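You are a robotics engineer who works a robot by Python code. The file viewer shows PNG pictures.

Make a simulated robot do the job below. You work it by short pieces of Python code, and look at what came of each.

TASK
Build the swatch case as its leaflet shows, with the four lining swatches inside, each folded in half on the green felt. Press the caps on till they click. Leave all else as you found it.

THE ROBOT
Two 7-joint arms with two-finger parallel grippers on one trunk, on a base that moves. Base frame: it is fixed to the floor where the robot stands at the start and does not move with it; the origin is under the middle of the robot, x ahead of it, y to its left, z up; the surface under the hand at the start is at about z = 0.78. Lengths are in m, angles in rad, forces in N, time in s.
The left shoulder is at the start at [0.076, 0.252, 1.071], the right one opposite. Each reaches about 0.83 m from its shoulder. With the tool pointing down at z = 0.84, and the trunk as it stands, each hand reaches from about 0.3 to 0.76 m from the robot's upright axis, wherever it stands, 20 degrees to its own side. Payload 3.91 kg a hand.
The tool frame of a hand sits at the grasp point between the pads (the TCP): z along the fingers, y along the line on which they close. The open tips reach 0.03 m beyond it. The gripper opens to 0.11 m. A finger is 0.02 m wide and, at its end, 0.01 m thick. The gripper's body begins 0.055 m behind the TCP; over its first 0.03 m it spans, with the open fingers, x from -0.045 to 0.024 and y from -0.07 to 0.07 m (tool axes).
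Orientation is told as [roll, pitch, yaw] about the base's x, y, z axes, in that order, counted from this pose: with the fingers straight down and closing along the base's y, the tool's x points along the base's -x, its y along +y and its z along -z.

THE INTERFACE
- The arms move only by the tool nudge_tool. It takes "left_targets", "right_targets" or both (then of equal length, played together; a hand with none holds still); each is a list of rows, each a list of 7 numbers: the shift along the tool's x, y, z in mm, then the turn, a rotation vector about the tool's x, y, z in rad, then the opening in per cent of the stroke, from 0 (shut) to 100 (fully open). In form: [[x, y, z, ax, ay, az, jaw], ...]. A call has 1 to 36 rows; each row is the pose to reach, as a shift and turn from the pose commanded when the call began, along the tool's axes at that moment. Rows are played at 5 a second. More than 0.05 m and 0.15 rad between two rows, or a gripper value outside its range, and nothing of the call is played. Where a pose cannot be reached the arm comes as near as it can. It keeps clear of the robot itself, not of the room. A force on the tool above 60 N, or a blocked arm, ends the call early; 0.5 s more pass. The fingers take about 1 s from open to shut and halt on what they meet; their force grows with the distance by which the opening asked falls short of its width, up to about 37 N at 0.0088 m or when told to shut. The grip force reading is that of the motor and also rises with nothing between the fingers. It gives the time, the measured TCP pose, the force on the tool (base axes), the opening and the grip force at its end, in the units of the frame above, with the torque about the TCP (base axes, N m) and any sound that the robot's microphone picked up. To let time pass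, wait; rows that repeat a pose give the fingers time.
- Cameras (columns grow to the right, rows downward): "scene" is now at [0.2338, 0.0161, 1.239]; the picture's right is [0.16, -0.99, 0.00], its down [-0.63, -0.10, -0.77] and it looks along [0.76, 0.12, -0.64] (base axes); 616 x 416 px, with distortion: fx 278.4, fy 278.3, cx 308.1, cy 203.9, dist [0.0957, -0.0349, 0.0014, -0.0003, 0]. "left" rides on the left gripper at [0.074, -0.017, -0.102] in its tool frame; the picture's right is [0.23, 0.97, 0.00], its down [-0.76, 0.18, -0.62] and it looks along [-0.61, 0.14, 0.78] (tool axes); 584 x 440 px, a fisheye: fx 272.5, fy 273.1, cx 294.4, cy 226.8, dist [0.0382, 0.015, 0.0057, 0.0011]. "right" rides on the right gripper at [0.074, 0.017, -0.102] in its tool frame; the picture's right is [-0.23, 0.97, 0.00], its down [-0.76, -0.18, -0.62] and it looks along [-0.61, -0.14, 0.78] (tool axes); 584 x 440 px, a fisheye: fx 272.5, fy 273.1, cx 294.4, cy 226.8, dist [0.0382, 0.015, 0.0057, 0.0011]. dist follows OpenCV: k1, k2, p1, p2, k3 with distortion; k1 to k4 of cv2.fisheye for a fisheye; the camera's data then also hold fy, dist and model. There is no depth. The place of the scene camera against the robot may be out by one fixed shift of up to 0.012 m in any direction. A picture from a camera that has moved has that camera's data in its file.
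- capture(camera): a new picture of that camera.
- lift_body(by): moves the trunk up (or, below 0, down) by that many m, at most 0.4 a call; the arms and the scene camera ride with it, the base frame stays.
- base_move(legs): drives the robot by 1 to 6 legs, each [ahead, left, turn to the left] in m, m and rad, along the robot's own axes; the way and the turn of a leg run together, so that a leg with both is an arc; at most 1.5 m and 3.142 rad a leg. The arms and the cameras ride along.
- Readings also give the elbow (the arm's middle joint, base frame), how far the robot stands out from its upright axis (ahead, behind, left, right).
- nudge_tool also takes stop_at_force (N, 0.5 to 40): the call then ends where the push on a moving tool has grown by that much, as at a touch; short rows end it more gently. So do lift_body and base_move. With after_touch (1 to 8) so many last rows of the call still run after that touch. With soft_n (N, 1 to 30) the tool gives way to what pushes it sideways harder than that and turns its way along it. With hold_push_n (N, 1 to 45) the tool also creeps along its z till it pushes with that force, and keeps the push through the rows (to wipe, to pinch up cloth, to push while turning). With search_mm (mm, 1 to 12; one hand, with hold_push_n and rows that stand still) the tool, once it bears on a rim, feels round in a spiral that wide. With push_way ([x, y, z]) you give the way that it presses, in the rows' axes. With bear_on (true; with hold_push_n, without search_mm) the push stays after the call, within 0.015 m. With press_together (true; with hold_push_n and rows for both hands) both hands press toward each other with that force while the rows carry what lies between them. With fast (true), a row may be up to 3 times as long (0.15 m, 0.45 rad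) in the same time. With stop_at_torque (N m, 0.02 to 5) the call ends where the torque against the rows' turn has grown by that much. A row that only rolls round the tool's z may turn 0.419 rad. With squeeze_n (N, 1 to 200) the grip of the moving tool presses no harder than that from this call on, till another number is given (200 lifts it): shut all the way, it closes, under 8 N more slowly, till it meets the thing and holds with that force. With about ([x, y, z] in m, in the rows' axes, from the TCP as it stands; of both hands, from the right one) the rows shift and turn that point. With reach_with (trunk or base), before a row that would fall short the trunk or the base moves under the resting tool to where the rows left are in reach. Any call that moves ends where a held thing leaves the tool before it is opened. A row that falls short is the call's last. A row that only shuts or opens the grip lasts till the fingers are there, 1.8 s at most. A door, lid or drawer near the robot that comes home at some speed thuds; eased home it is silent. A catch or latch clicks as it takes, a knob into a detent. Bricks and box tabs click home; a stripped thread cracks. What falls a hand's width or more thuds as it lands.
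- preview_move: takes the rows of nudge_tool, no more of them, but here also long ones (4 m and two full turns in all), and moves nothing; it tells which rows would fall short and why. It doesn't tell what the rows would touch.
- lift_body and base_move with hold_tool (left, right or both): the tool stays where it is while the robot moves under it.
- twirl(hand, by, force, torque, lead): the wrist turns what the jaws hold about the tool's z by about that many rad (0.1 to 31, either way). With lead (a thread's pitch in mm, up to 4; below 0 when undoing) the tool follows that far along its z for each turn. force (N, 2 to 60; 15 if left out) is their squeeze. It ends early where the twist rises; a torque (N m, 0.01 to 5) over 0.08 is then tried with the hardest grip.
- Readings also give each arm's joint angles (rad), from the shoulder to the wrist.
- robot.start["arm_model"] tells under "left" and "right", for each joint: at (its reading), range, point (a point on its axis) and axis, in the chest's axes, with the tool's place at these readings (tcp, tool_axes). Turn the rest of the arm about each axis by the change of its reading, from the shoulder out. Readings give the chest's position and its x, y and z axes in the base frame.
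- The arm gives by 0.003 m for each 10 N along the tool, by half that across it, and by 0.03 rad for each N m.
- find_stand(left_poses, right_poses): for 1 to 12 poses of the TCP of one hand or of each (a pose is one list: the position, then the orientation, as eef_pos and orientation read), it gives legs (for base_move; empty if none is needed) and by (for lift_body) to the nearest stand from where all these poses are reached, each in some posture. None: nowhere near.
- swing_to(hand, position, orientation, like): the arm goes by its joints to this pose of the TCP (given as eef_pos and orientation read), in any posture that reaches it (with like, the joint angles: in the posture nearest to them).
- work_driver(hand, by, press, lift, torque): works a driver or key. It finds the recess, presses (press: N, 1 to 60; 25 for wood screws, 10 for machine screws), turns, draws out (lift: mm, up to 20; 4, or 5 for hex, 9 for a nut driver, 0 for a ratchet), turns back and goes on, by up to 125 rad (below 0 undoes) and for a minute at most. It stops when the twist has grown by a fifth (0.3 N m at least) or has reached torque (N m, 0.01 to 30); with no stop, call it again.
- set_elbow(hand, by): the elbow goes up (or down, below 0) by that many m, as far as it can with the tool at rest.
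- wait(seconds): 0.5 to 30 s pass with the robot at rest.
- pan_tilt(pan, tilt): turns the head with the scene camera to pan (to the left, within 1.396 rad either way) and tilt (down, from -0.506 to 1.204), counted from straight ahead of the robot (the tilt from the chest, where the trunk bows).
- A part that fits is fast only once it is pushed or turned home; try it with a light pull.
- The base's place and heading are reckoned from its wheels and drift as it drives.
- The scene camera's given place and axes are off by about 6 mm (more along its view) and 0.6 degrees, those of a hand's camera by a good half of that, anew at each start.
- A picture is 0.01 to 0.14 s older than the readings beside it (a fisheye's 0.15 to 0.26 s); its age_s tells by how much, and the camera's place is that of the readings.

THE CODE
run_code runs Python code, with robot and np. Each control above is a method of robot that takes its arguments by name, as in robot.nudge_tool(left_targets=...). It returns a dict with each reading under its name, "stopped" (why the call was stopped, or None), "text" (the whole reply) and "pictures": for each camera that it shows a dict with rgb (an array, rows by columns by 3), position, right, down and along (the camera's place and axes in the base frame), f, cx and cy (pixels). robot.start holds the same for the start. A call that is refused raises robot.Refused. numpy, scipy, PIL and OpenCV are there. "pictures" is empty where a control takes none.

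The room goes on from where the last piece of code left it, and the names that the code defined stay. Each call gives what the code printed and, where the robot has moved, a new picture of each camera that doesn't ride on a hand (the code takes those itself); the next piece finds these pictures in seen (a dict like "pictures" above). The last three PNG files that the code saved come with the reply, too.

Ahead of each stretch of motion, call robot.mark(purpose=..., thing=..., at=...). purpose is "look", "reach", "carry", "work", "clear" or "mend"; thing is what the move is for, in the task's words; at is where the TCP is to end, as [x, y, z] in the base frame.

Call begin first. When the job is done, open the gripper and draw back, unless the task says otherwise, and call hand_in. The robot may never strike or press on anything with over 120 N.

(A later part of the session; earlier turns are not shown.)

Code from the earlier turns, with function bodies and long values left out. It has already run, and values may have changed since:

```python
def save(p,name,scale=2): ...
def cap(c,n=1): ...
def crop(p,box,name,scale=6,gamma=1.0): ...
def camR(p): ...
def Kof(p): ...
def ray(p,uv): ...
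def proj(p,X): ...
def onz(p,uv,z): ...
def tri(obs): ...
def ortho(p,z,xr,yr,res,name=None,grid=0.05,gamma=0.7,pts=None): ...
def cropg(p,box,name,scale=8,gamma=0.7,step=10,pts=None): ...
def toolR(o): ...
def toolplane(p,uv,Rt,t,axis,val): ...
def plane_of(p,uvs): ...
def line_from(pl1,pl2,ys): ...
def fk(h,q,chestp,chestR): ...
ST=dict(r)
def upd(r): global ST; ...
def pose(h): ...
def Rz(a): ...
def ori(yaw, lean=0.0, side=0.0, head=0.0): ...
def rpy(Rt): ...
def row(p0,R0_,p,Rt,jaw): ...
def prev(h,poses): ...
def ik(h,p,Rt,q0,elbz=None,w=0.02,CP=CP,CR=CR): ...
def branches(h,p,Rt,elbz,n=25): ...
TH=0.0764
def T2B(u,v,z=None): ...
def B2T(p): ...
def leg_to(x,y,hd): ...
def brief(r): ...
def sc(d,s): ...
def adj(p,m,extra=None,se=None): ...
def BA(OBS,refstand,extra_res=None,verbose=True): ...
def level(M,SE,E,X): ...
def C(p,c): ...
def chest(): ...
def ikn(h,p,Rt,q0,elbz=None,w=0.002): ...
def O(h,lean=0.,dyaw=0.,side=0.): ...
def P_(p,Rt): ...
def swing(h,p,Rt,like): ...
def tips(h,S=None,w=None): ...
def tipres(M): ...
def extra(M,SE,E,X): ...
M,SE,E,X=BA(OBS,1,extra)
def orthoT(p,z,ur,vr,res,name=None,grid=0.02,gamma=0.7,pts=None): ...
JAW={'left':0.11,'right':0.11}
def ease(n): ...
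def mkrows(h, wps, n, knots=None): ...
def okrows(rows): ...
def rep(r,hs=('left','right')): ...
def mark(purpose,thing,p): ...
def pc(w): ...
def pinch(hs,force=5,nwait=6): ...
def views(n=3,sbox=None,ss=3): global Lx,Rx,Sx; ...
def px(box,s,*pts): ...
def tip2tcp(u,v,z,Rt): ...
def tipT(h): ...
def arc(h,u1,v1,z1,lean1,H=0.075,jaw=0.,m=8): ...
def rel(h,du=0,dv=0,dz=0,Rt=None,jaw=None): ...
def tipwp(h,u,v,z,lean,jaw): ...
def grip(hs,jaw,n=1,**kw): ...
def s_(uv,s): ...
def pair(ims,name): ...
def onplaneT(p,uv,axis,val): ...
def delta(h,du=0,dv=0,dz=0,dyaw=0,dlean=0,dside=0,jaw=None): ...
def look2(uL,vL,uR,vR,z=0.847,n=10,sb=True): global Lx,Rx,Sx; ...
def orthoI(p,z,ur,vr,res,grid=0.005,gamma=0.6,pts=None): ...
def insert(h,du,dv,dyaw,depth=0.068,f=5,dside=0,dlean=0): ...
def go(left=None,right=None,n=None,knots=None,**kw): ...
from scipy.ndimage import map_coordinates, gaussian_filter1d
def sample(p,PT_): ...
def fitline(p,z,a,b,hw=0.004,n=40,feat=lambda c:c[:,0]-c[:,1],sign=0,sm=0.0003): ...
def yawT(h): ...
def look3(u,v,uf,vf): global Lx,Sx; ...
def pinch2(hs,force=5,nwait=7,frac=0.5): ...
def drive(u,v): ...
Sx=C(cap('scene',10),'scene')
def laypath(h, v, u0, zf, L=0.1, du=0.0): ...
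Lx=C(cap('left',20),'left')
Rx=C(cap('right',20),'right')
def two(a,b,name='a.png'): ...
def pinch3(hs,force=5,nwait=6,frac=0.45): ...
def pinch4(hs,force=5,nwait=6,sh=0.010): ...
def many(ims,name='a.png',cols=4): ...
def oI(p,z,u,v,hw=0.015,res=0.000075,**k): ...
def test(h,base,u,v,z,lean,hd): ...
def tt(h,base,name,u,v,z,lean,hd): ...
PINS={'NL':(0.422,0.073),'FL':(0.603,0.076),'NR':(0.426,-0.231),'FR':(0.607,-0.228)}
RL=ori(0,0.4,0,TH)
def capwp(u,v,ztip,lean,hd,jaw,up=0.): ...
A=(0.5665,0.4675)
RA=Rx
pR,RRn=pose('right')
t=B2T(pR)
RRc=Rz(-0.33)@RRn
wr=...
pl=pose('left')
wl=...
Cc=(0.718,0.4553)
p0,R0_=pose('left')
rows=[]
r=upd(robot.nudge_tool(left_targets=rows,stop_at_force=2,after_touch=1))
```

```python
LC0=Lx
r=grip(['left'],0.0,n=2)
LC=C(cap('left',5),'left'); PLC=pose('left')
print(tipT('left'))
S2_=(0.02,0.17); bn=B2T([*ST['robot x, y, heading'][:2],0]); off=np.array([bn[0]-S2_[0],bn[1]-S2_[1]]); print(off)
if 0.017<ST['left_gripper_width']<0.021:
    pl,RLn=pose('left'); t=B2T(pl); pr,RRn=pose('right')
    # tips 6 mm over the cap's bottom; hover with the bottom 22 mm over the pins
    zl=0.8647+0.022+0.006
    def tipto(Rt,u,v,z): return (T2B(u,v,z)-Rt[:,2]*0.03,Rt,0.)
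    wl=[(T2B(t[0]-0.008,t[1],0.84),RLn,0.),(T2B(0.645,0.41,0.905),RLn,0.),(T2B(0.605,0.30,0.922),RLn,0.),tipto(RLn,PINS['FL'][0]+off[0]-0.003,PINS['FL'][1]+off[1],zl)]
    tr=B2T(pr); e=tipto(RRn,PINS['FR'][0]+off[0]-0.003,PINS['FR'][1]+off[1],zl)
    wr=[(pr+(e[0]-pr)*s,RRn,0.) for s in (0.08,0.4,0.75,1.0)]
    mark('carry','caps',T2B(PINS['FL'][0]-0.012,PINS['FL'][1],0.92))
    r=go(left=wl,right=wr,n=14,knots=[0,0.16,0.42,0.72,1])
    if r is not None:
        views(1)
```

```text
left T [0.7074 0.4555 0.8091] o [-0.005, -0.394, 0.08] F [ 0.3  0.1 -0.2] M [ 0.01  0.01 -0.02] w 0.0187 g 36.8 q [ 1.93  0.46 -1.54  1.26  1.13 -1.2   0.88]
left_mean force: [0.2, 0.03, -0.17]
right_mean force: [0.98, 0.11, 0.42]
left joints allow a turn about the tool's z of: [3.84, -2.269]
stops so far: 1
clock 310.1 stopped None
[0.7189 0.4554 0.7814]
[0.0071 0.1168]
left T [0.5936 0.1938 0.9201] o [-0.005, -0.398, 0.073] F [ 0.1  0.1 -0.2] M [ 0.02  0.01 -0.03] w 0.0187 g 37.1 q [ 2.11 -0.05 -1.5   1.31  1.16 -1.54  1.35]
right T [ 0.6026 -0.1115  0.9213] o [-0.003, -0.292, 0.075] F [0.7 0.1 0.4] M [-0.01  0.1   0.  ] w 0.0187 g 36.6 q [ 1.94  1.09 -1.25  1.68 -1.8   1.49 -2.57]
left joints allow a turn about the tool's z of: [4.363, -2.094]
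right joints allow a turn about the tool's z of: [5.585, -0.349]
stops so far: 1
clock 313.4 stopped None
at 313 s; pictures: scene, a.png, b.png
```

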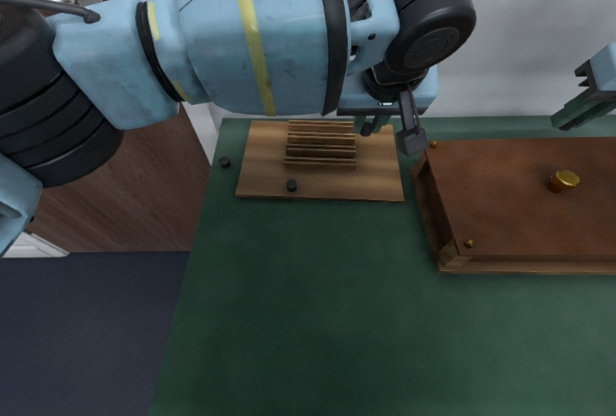

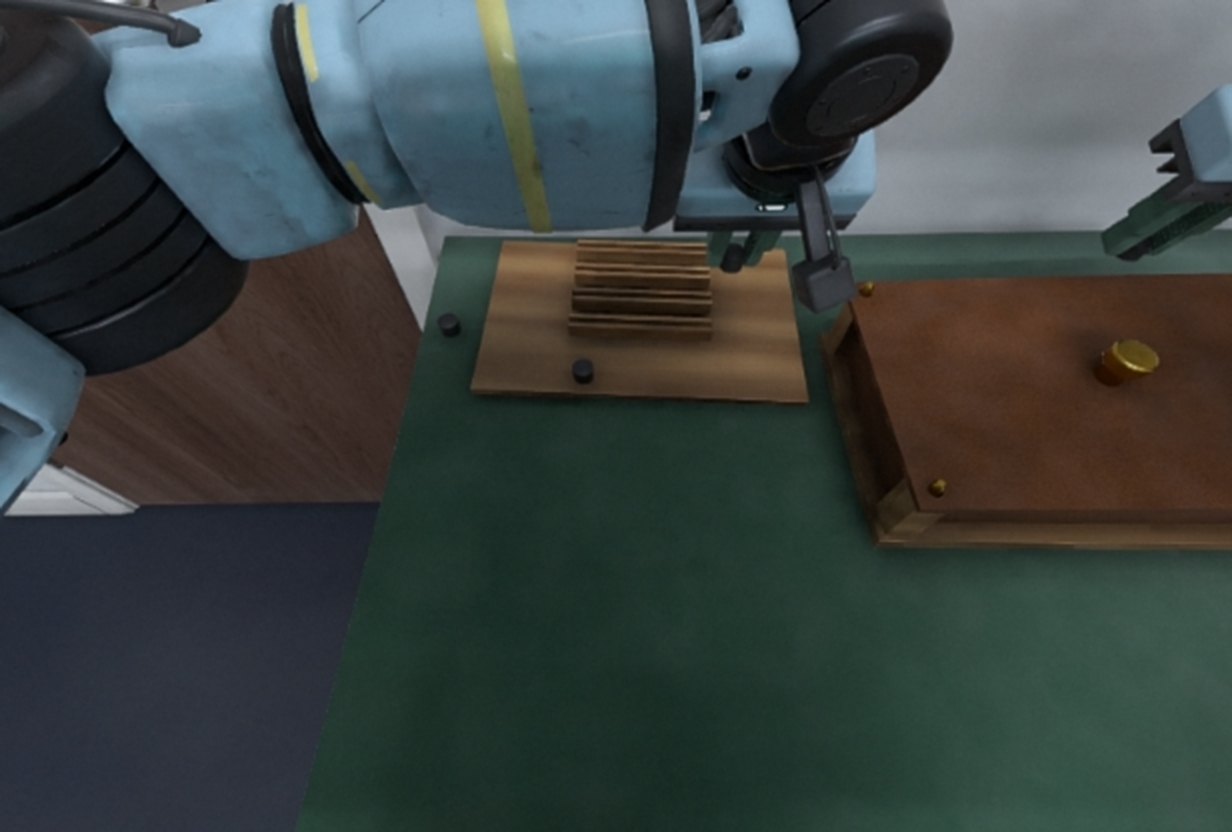

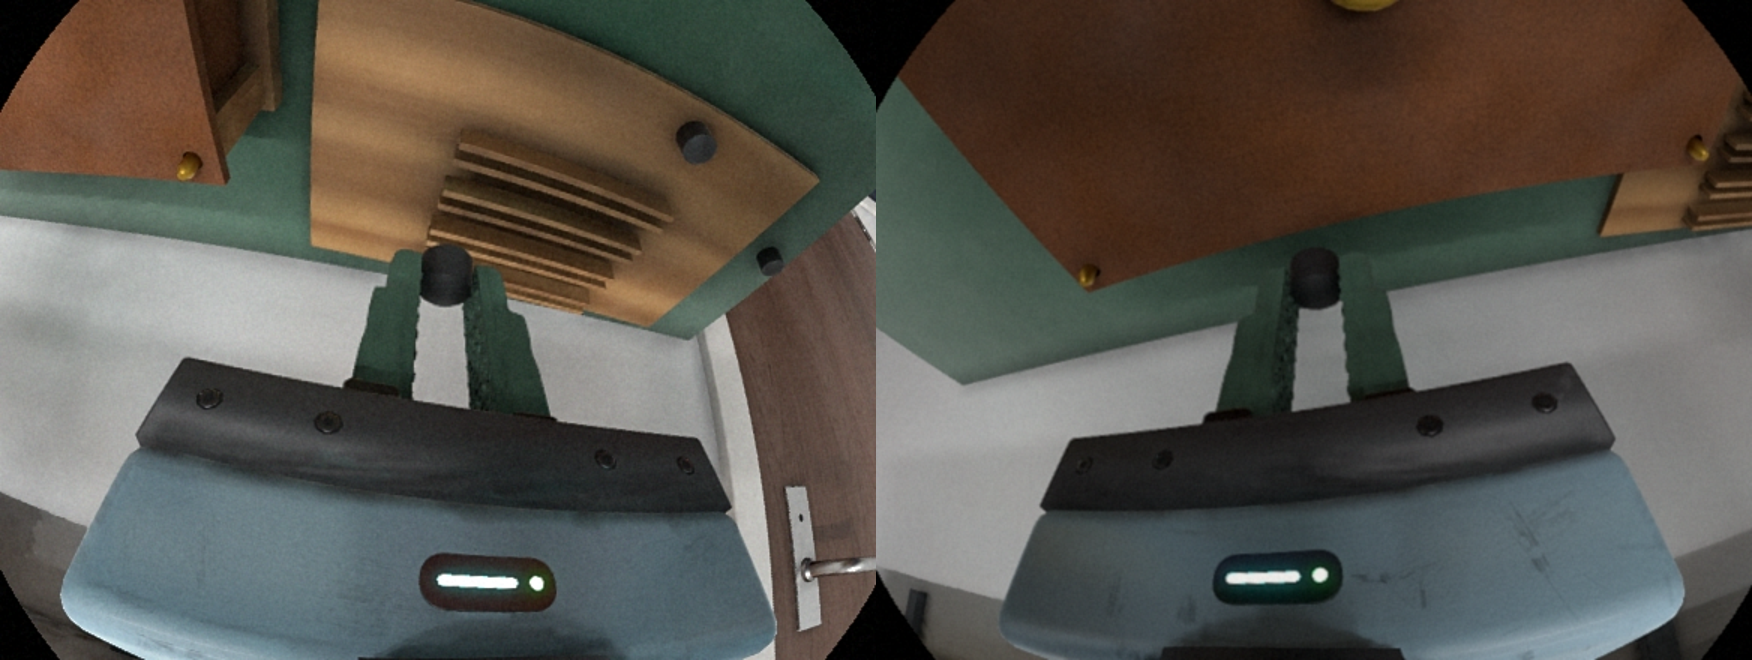

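```python
Lq0,Rq0=C(cap('left',5),'left'),C(cap('right',5),'right')
r=drive(S2_[0],S2_[1]-0.003)
views(8)
Lq1,Rq1,Sq1=Lx,Rx,Sx
print(tipT('left'),tipT('right'))
```

```text
left T [0.5864 0.0708 0.9196] o [-0.005, -0.398, 0.066] F [-0.1  0.1 -0.2] M [ 0.01 -0.02 -0.03] w 0.0187 g 37.6 q [ 2.11 -0.05 -1.5   1.31  1.16 -1.54  1.35]
right T [ 0.5935 -0.2336  0.9214] o [-0.003, -0.292, 0.07] F [1.  0.  0.4] M [0.   0.14 0.01] w 0.0187 g 37.2 q [ 1.94  1.09 -1.25  1.68 -1.8   1.49 -2.57]
stops so far: 1
clock 315.4 stopped None
base [0.0131 0.1624] 0.073
[0.598  0.0706 0.8919] [ 0.6021 -0.2337  0.8927]
at 315 s; pictures: scene, a.png, b.png
```

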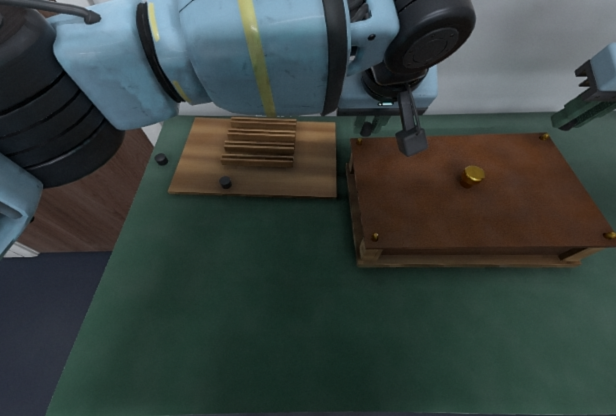

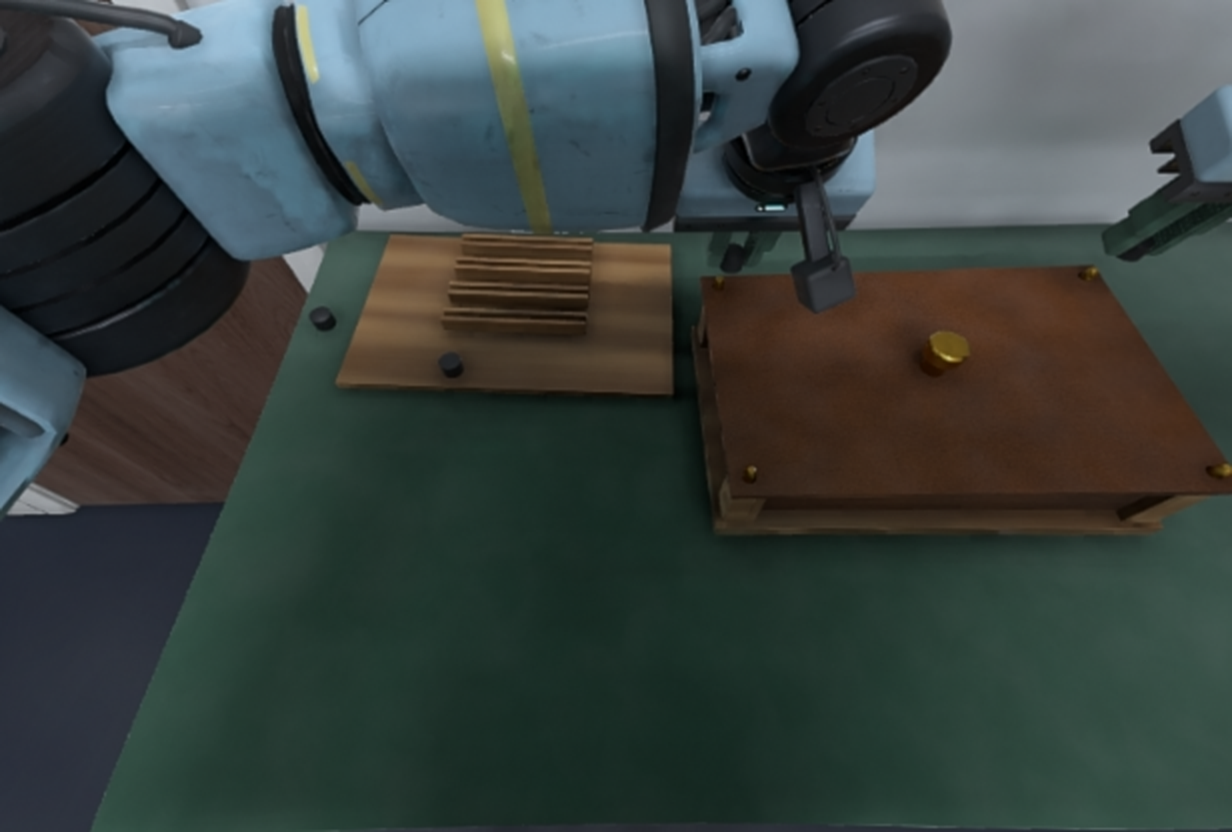

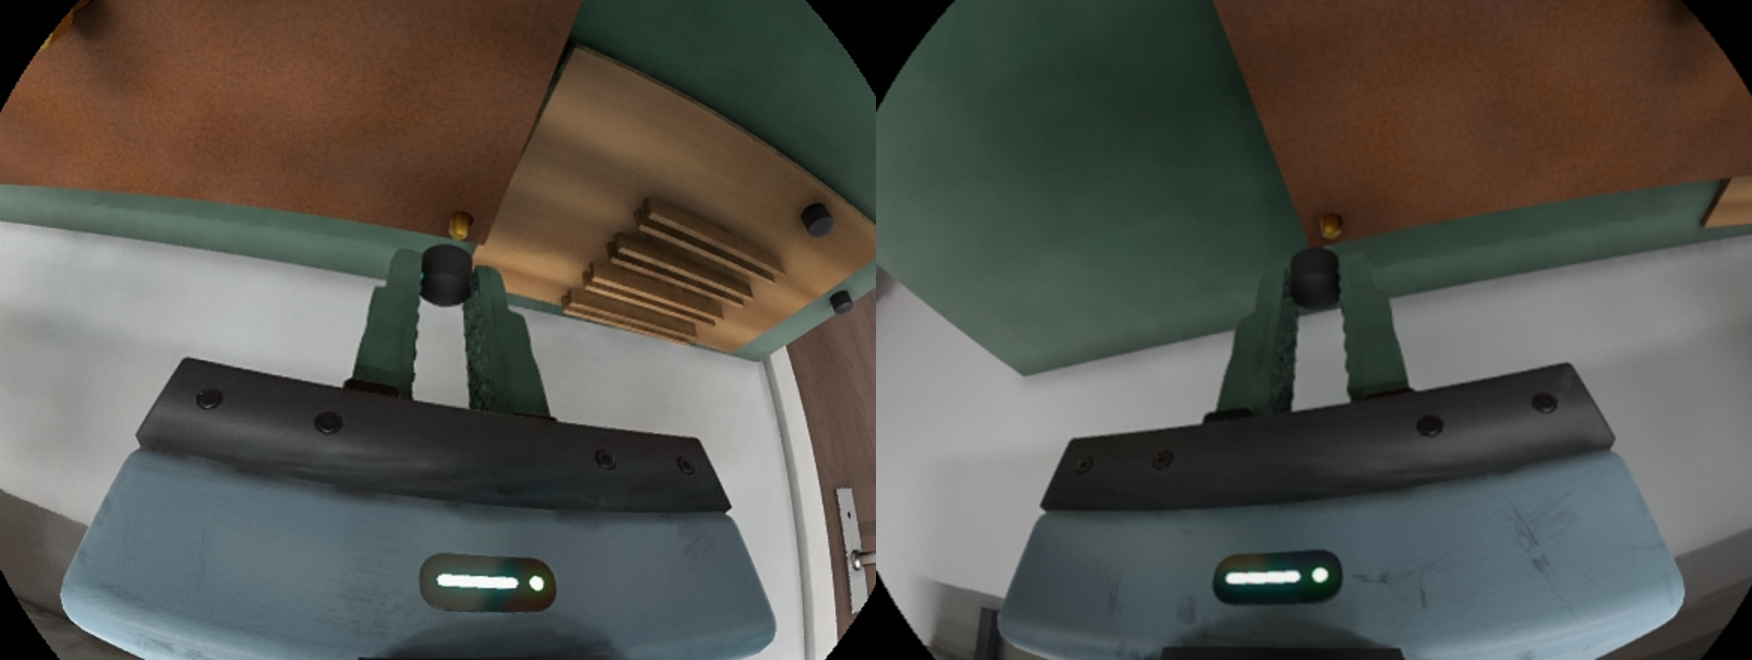

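```python
many([cropg(Lq1,(270,130,330,210),None,9,gamma=0.5,step=5),cropg(Rq1,(265,130,325,210),None,9,gamma=0.5,step=5)],'a.png',2)
many([cropg(Lq0,(110,92,155,130),None,12,gamma=0.6,step=5),cropg(Rq0,(120,165,165,203),None,12,gamma=0.6,step=5),cropg(Rq0,(525,80,570,118),None,12,gamma=0.6,step=5)],'b.png',3)
print(M)
```

```text
{'scene': array([-0.0027, -0.0113,  0.019 , -0.0056,  0.0003, -0.0026]), 'left': array([-0.0012, -0.0003, -0.0018, -0.0004,  0.0015,  0.0053]), 'right': array([ 0.0018, -0.0019, -0.0048, -0.0046, -0.0087, -0.0021])}
at 315 s; pictures: a.png, b.png
```

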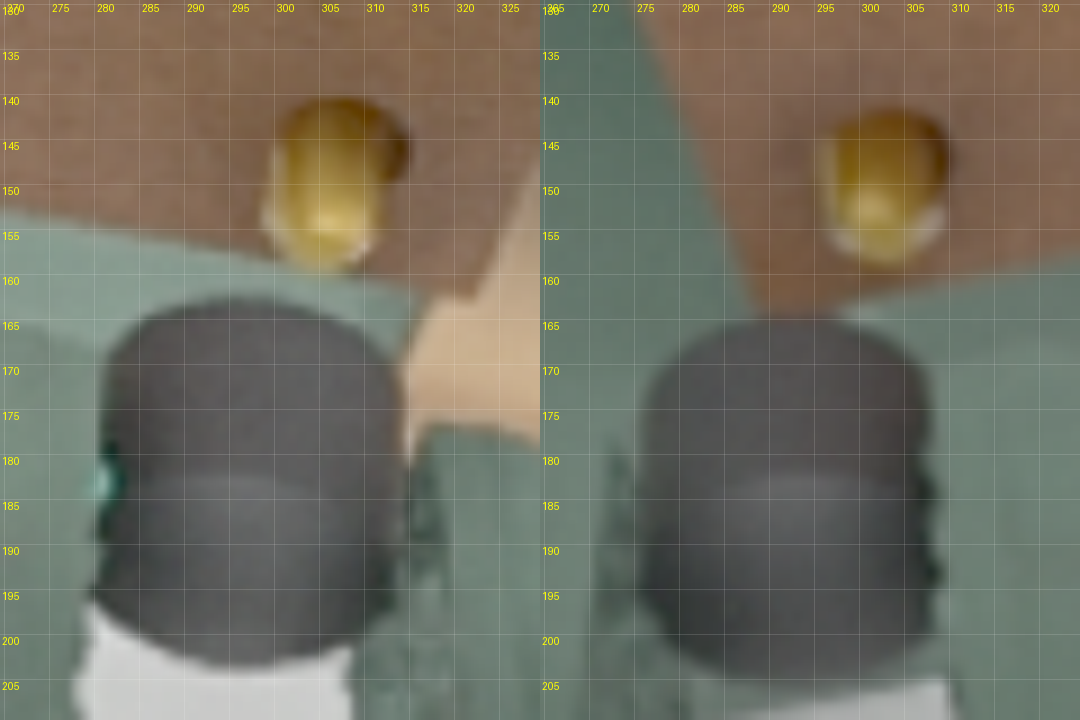

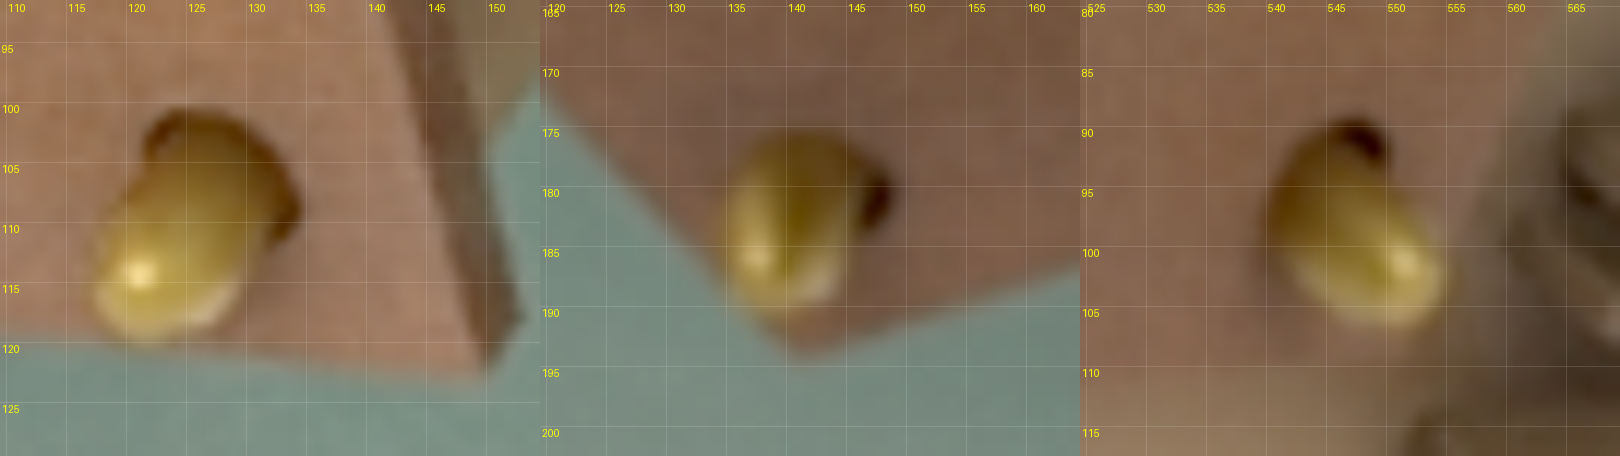

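```python
from scipy.optimize import least_squares
def projT(p,X): return proj(p,np.array(X).reshape(-1,3)@Rz(TH).T)
def capmodel(p,c,r,H,parts=('nb','ft','nt')):
    # c: centre of the bottom (table frame); returns points and neighbours (for tangents)
    cam=B2T(p['position']); a0=np.arctan2(cam[1]-c[1],cam[0]-c[0]); P=[];Q=[];K=[]
    for nm,z,a,span in (('nb',0,a0,0.95),('ft',H,a0+np.pi,0.75),('nt',H,a0,0.6)):
        if nm in parts:
            for t in np.linspace(-span,span,17):
                P.append(c+[r*np.cos(a+t),r*np.sin(a+t),z]); Q.append(c+[r*np.cos(a+t+0.01),r*np.sin(a+t+0.01),z]); K.append(nm)
    for nm,s in (('s1',1),('s2',-1)):
        if nm in parts:
            b=a0+s*(np.pi/2-r/np.hypot(*(cam-c)[:2]))
            for z in np.linspace(0.001,H*0.9,9):
                P.append(c+[r*np.cos(b),r*np.sin(b),z]); Q.append(c+[r*np.cos(b),r*np.sin(b),z+1e-4]); K.append(nm)
    return np.array(P),np.array(Q),np.array(K)
def edges(p,P,Q,rng=2.5,sg=0.6):
    a=projT(p,P); b=projT(p,Q); t=b-a; t/=np.linalg.norm(t,axis=1)[:,None]; n=np.c_[-t[:,1],t[:,0]]
    s=np.arange(-rng-2,rng+2,0.05); out=[]; st=[]
    img=p['rgb'].astype(float)
    for i in range(len(a)):
        g=0
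        for c in range(3):
            f=0
            for o in (-0.7,0,0.7):
                q=a[i]+t[i]*o+s[:,None]*n[i]; f=f+map_coordinates(img[...,c],[q[:,1],q[:,0]],order=3,mode='nearest',prefilter=False)
            g=g+gaussian_filter1d(f,sg/0.05,order=1,mode='nearest')**2
        g[np.abs(s)>rng]=0; k=g.argmax(); out.append(a[i]+s[k]*n[i]); st.append(np.sqrt(g[k]))
    return np.array(out),n,np.array(st)
def fitcap(p,c,r,H,free='uvz',parts=('nb','ft','nt'),show=None):
    x=dict(u=c[0],v=c[1],z=c[2],r=r,H=H)
    def mk(vals):
        y=dict(x); y.update(zip(free,vals)); return capmodel(p,np.array([y['u'],y['v'],y['z']]),y['r'],y['H'],parts)
    vals=np.array([x[k] for k in free])
    for rng in (3,2,1.2):
        P,Q,K=mk(vals); E,n,st=edges(p,P,Q,rng)
        f=lambda v_:((projT(p,mk(v_)[0])-E)*n).sum(1)
        s=least_squares(f,vals,loss='soft_l1',f_scale=0.25,x_scale=1e-3); vals=s.x
    x.update(zip(free,vals)); res=f(vals)
    print({k:round(v,5) for k,v in x.items()},'rms %.2f'%res.std(),{k:round(res[K==k].mean(),2) for k in set(K)})
    return x,projT(p,mk(vals)[0])
x0,pts0=fitcap(LC0,np.array([0.7185,0.4553,0.7755]),0.0099,0.0135,'uvrH',('nb','ft','nt','s1','s2'))
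rc,Hc=x0['r'],x0['H']
x1,pts1=fitcap(LC,np.array([0.7185,0.4553,0.7755]),rc,Hc,'uvz')
tL=tipT('left'); tR=tipT('right')
x2,pts2=fitcap(Lq1,tL+[-0.0004,0,-0.006],rc,Hc,'uvz'); print('rel tip',np.array([x2['u'],x2['v'],x2['z']])-tL)
x3,pts3=fitcap(Rq1,tR+[-0.001,-0.001,-0.007],rc,Hc,'uvz'); print('rel tip',np.array([x3['u'],x3['v'],x3['z']])-tR)
x4,_=fitcap(Lq0,np.array([0.6052,0.1937,0.8865]),rc,Hc,'uvz')
many([cropg(LC0,(270,150,325,215),None,8,gamma=0.5,step=0,pts=pts0),cropg(Lq1,(270,150,325,215),None,8,gamma=0.5,step=0,pts=pts2),cropg(Rq1,(265,150,320,215),None,8,gamma=0.5,step=0,pts=pts3)],'a.png',3)
for z in (0.860,0.8647,0.868):
    X=B2T(onz(Rq0,[(139.3,188.2),(550.5,103.3)],z)); print(z,X.round(4).tolist(),np.linalg.norm(X[0]-X[1]))
many([oI(Lq1,0.8647,0.603,0.076,0.015,0.00006),oI(Rq1,0.8647,0.607,-0.228,0.015,0.00006),oI(Lq0,0.8647,0.603,0.076,0.015,0.00006),oI(Rq0,0.8647,0.607,-0.228,0.015,0.00006),oI(Rq0,0.8647,0.603,0.076,0.015,0.00006)],'b.png',3)
```

```text
{'u': np.float64(0.71775), 'v': np.float64(0.45505), 'z': np.float64(0.7755), 'r': np.float64(0.0096), 'H': np.float64(0.01401)} rms 0.52 {np.str_('s1'): np.float64(0.31), np.str_('nt'): np.float64(-0.14), np.str_('s2'): np.float64(-0.52), np.str_('ft'): np.float64(-0.41), np.str_('nb'): np.float64(0.0)}
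{'u': np.float64(0.7161), 'v': np.float64(0.45547), 'z': np.float64(0.77515), 'r': np.float64(0.0096), 'H': np.float64(0.01401)} rms 0.32 {np.str_('nt'): np.float64(-0.3), np.str_('nb'): np.float64(0.12), np.str_('ft'): np.float64(-0.11)}
{'u': np.float64(0.59534), 'v': np.float64(0.07086), 'z': np.float64(0.88534), 'r': np.float64(0.0096), 'H': np.float64(0.01401)} rms 0.25 {np.str_('nt'): np.float64(-0.3), np.str_('nb'): np.float64(0.13), np.str_('ft'): np.float64(-0.19)}
rel tip [-0.0027  0.0003 -0.0066]
{'u': np.float64(0.59388), 'v': np.float64(-0.23316), 'z': np.float64(0.89118), 'r': np.float64(0.0096), 'H': np.float64(0.01401)} rms 0.75 {np.str_('nt'): np.float64(-1.02), np.str_('nb'): np.float64(0.36), np.str_('ft'): np.float64(-0.44)}
rel tip [-0.0083  0.0006 -0.0015]
{'u': np.float64(0.60288), 'v': np.float64(0.19389), 'z': np.float64(0.88535), 'r': np.float64(0.0096), 'H': np.float64(0.01401)} rms 0.32 {np.str_('nt'): np.float64(-0.33), np.str_('nb'): np.float64(0.15), np.str_('ft'): np.float64(-0.2)}
0.86 [[0.6076, -0.2324, 0.86], [0.5996, 0.0813, 0.86]] 0.3138456307801178
0.8647 [[0.6038, -0.2277, 0.8647], [0.5962, 0.0754, 0.8647]] 0.3032403123180142
0.868 [[0.6012, -0.2244, 0.868], [0.5938, 0.0713, 0.868]] 0.2957940248871755
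at 315 s; pictures: a.png, b.png
```

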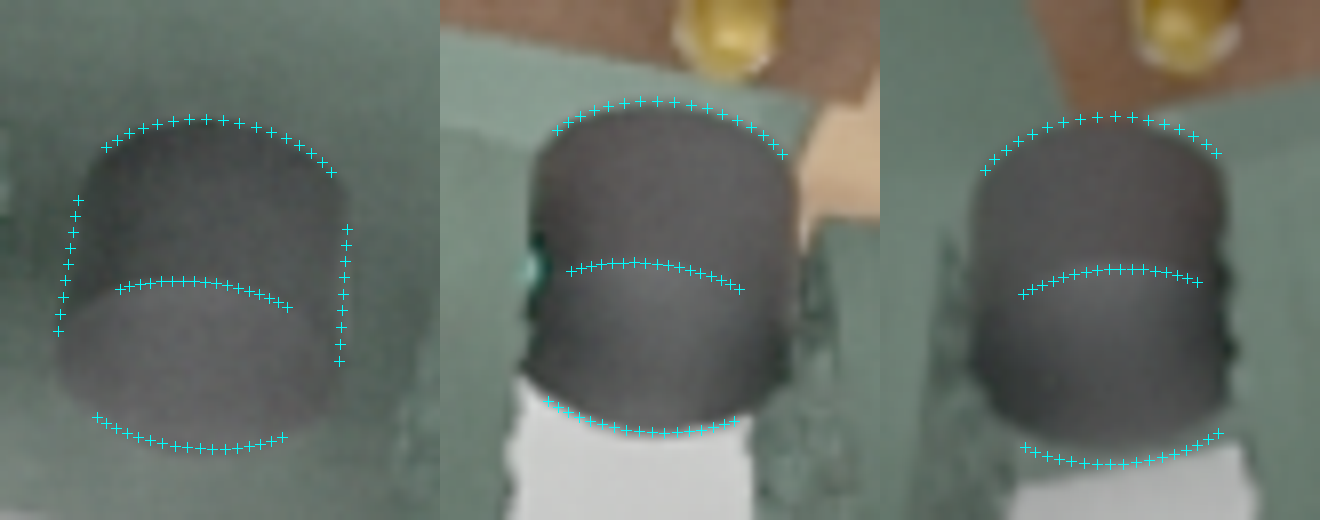

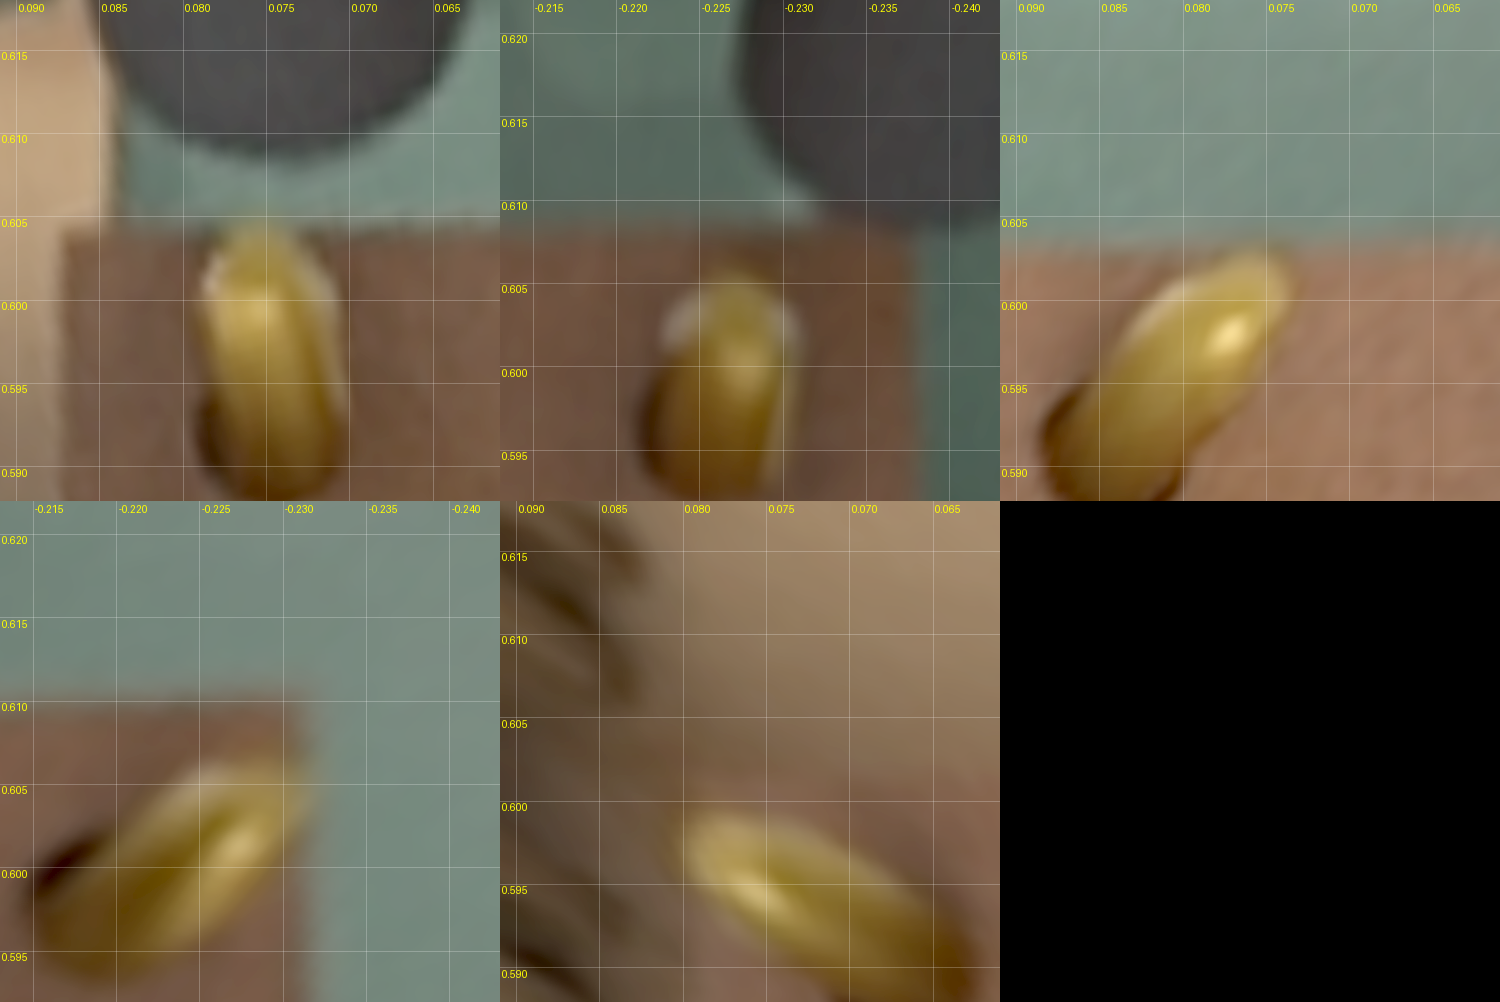

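```python
def fitcap2(p,c,r,H,free='uvz',parts=('nb','ft','nt'),rngs=(1.5,1.0,0.8)):
    x=dict(u=c[0],v=c[1],z=c[2],r=r,H=H)
    def mk(vals):
        y=dict(x); y.update(zip(free,vals)); return capmodel(p,np.array([y['u'],y['v'],y['z']]),y['r'],y['H'],parts)
    vals=np.array([x[k] for k in free])
    for rng in rngs:
        P,Q,K=mk(vals); E,n,st=edges(p,P,Q,rng,0.5)
        f=lambda v_:((projT(p,mk(v_)[0])-E)*n).sum(1)
        s=least_squares(f,vals,loss='soft_l1',f_scale=0.25,x_scale=1e-3); vals=s.x
    x.update(zip(free,vals)); res=f(vals)
    print({k:round(float(v),5) for k,v in x.items()},'rms %.2f'%res.std(),{str(k):round(float(res[K==k].mean()),2) for k in set(K)})
    return x,projT(p,mk(vals)[0])
xa,_=fitcap(Rq1,tR+[-0.002,0.0,-0.0055],rc,Hc,'uv',('nb','nt'))
xb,ptsb=fitcap2(Rq1,np.array([xa['u'],xa['v'],xa['z']]),rc,Hc,'uvz')
print(np.array([xb['u'],xb['v'],xb['z']])-tR)
t0=np.array([0.6112,-0.1115,0.8926])
xa,_=fitcap(Rq0,t0+[-0.002,0.0,-0.0055],rc,Hc,'uv',('nb','nt'))
xc,ptsc=fitcap2(Rq0,np.array([xa['u'],xa['v'],xa['z']]),rc,Hc,'uvz')
xa,_=fitcap(RA,np.array([0.5657,0.4672,0.7777]),rc,Hc,'uv',('nb','nt'))
xd,ptsd=fitcap2(RA,np.array([xa['u'],xa['v'],xa['z']]),rc,Hc,'uvz')
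xe,_=fitcap(Lq1,tL+[-0.003,0.0,-0.006],rc,Hc,'uv',('nb','nt'))
xe,_=fitcap2(Lq1,np.array([xe['u'],xe['v'],xe['z']]),rc,Hc,'uvz')
many([cropg(Rq1,(265,150,320,215),None,8,gamma=0.5,step=0,pts=ptsb),cropg(Rq0,(265,150,320,215),None,8,gamma=0.5,step=0,pts=ptsc),cropg(RA,(265,150,320,215),None,8,gamma=0.5,step=0,pts=ptsd)],'a.png',3)
```

```text
{'u': np.float64(0.59734), 'v': np.float64(-0.23408), 'z': np.float64(0.88717), 'r': np.float64(0.0096), 'H': np.float64(0.01401)} rms 0.33 {np.str_('nt'): np.float64(-0.29), np.str_('nb'): np.float64(0.34)}
{'u': 0.59776, 'v': -0.23407, 'z': 0.88684, 'r': 0.0096, 'H': 0.01401} rms 0.44 {'nt': -0.37, 'nb': 0.2, 'ft': -0.48}
[-0.0044 -0.0003 -0.0058]
{'u': np.float64(0.60684), 'v': np.float64(-0.11181), 'z': np.float64(0.8871), 'r': np.float64(0.0096), 'H': np.float64(0.01401)} rms 0.34 {np.str_('nt'): np.float64(-0.3), np.str_('nb'): np.float64(0.25)}
{'u': 0.60726, 'v': -0.11193, 'z': 0.8867, 'r': 0.0096, 'H': 0.01401} rms 0.28 {'nt': -0.32, 'nb': 0.14, 'ft': -0.13}
{'u': np.float64(0.56271), 'v': np.float64(0.46673), 'z': np.float64(0.7777), 'r': np.float64(0.0096), 'H': np.float64(0.01401)} rms 0.21 {np.str_('nt'): np.float64(-0.04), np.str_('nb'): np.float64(0.04)}
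{'u': 0.5652, 'v': 0.46713, 'z': 0.7751, 'r': 0.0096, 'H': 0.01401} rms 0.32 {'nt': 0.17, 'nb': -0.19, 'ft': 0.19}
{'u': np.float64(0.59457), 'v': np.float64(0.0707), 'z': np.float64(0.88595), 'r': np.float64(0.0096), 'H': np.float64(0.01401)} rms 0.31 {np.str_('nt'): np.float64(-0.28), np.str_('nb'): np.float64(0.28)}
{'u': 0.59535, 'v': 0.07086, 'z': 0.88534, 'r': 0.0096, 'H': 0.01401} rms 0.25 {'nt': -0.29, 'nb': 0.13, 'ft': -0.19}
at 315 s; pictures: a.png
```

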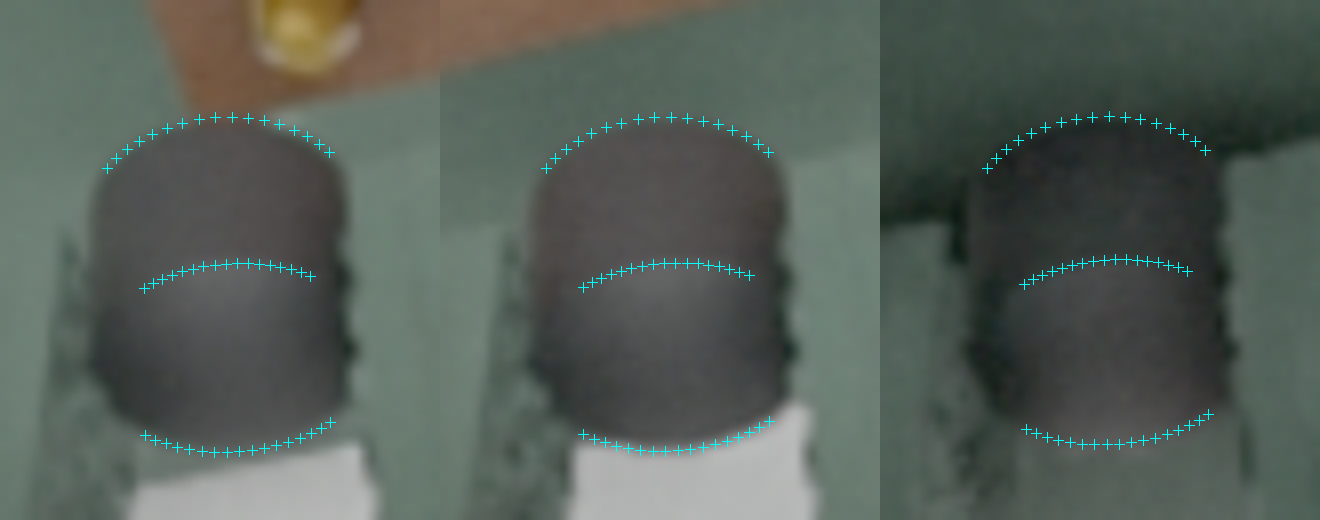

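```python
capL=np.array([0.5950,0.0708,0.8856]); capR=np.array([0.5977,-0.2341,0.8868])
def intool(h,cT): p,R_=pose(h); return R_.T@(T2B(*cT)-p)
INH={'left':intool('left',capL),'right':intool('right',capR)}
def capT(h): p,R_=pose(h); return B2T(p+R_@INH[h])
print(INH)
wl=[delta('left',0.008,0.0047,-0.009)]; wr=[delta('right',0.0053,0.0069,-0.009)]
mark('carry','caps',wl[-1][0])
r=go(left=wl,right=wr,n=4)
views(8)
print(capT('left'),capT('right'))
cl,cr=capT('left'),capT('right')
many([oI(Lx,0.8635,0.603,0.076,0.015,0.00006,pts=None),oI(Rx,0.8647,0.605,-0.228,0.015,0.00006)],'c.png',2)
```

```text
{'left': array([0.0053, 0.0002, 0.0347]), 'right': array([ 0.0059, -0.0004,  0.0343])}
left T [0.5941 0.0756 0.9103] o [-0.005, -0.398, 0.066] F [ 0.1 -0.1  0.1] M [ 0.05 -0.   -0.01] w 0.0187 g 36.7 q [ 2.09 -0.04 -1.51  1.3   1.15 -1.52  1.33]
right T [ 0.5985 -0.2266  0.9125] o [-0.003, -0.292, 0.07] F [0.9 0.3 0.3] M [-0.03  0.13  0.  ] w 0.0187 g 37.6 q [ 1.92  1.06 -1.26  1.67 -1.81  1.48 -2.56]
left joints allow a turn about the tool's z of: [4.363, -2.094]
right joints allow a turn about the tool's z of: [5.585, -0.349]
stops so far: 1
clock 316.5 stopped None
[0.6027 0.0755 0.8763] [ 0.6027 -0.2272  0.8779]
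at 317 s; pictures: scene, a.png, b.png, c.png
```

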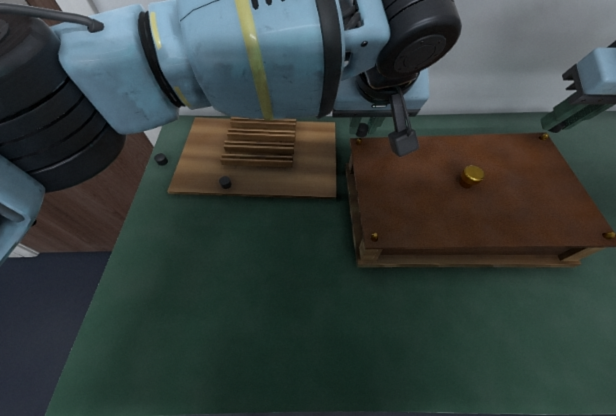

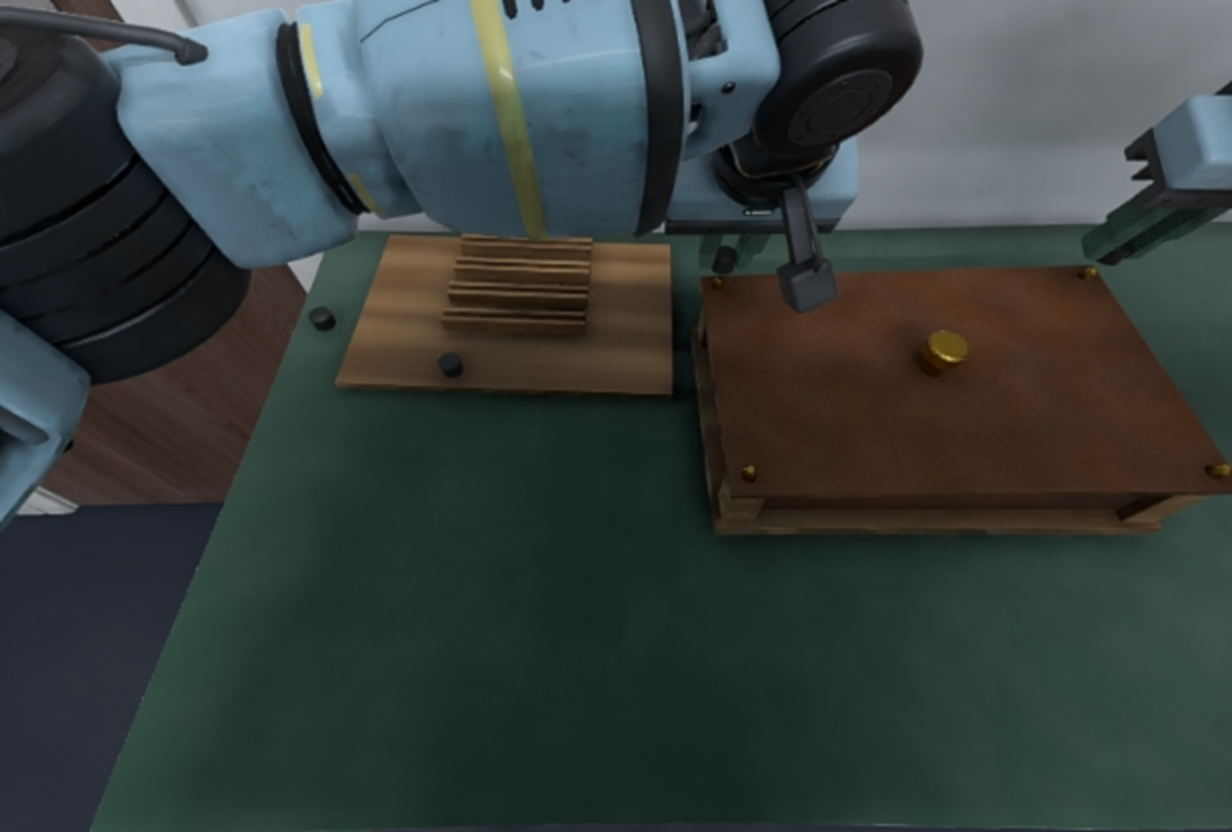

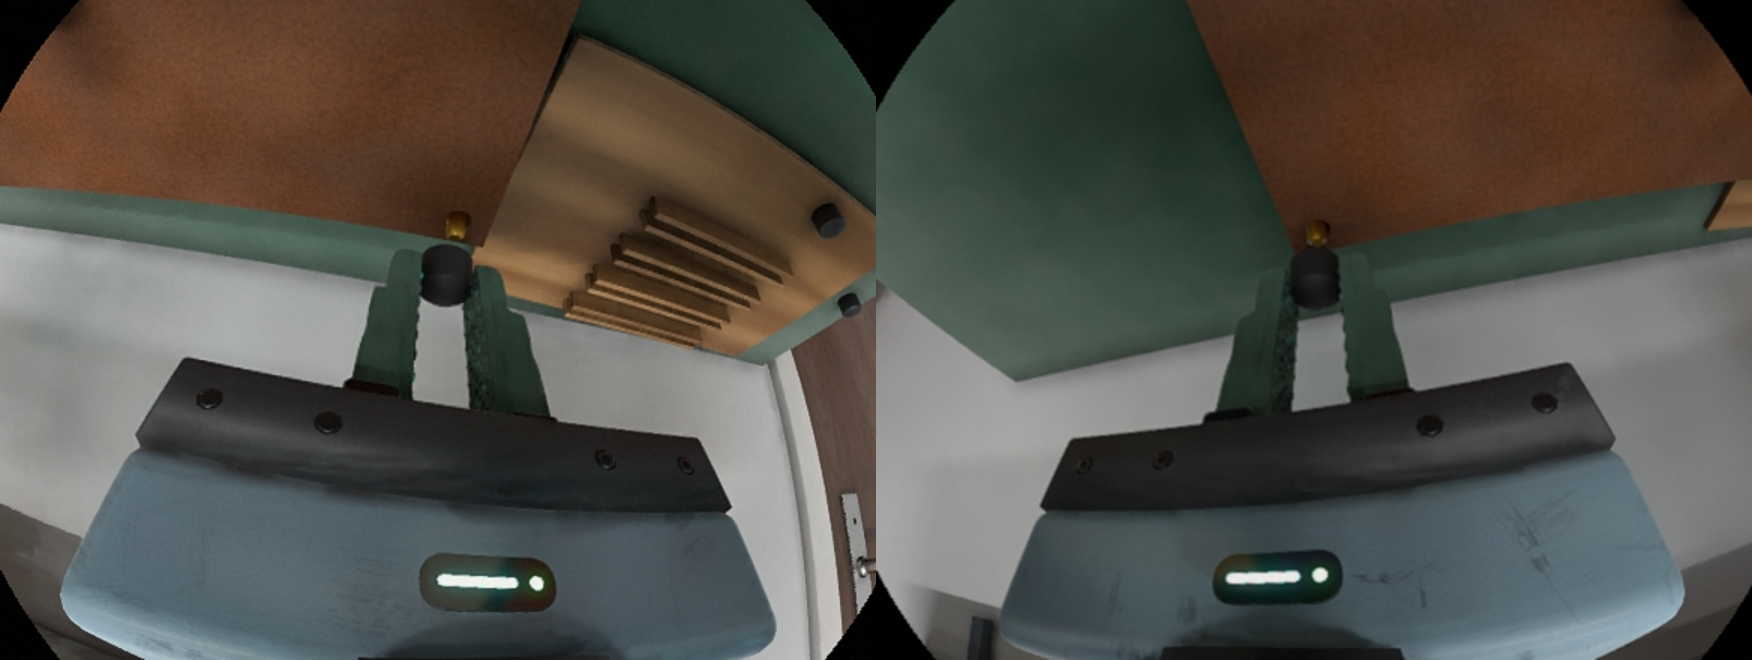

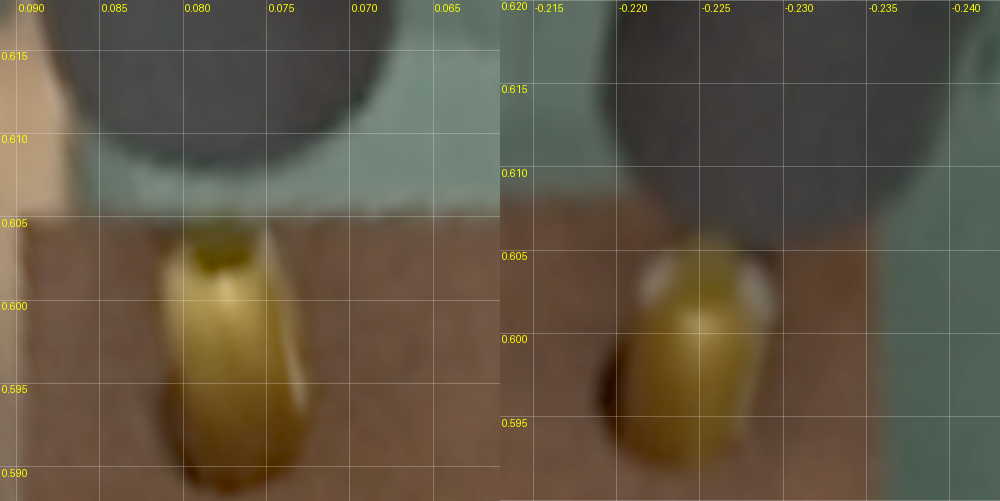

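```python
def descend(h,du,dv,zs,f=6,other=None):
    p0,R0_=pose(h); rows=[]
    for z in zs:
        p,Rt,j=delta(h,du,dv,-z); rows.append([float(x) for x in row(p0,R0_,p,Rt,j)])
    args={h+'_targets':rows}
    if other: args.update(other)
    r=upd(robot.nudge_tool(**args,stop_at_force=f)); rep(r,['left','right'] if other else [h]); return r
Lq2,Rq2=Lx,Rx
mark('work','cap',pose('left')[0]+np.array([0,0,-0.023]))
r=descend('left',0.0005,0.002,[0.002,0.006,0.009,0.011,0.013,0.015,0.017,0.019,0.021,0.023,0.025,0.027])
print(capT('left'))
views(5)
many([cropg(Lx,(260,130,340,220),None,8,gamma=0.5,step=5),cropg(Sx,(340,105,385,155),None,14,gamma=0.5,step=5)],'c.png',2)
```

```text
left T [0.5953 0.078  0.9017] o [-0.005, -0.398, 0.066] F [ 0.3  0.1 -0.1] M [ 0.02  0.04 -0.02] w 0.0187 g 36.7 q [ 2.08 -0.04 -1.52  1.3   1.13 -1.51  1.33]
left joints allow a turn about the tool's z of: [4.363, -2.094]
stops so far: 1
stopped in row 6 (left hand): the force on the tool changed by as much as was asked; the commanded pose now lies on the row's line, as far along as the tool got
clock 318.2 stopped stopped in row 6 (left hand): the force on the tool changed by as much as was asked; the commanded pose now lies on the row's line, as far along as the tool got
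[0.6039 0.0779 0.8677]
at 318 s; pictures: scene, a.png, b.png, c.png
```

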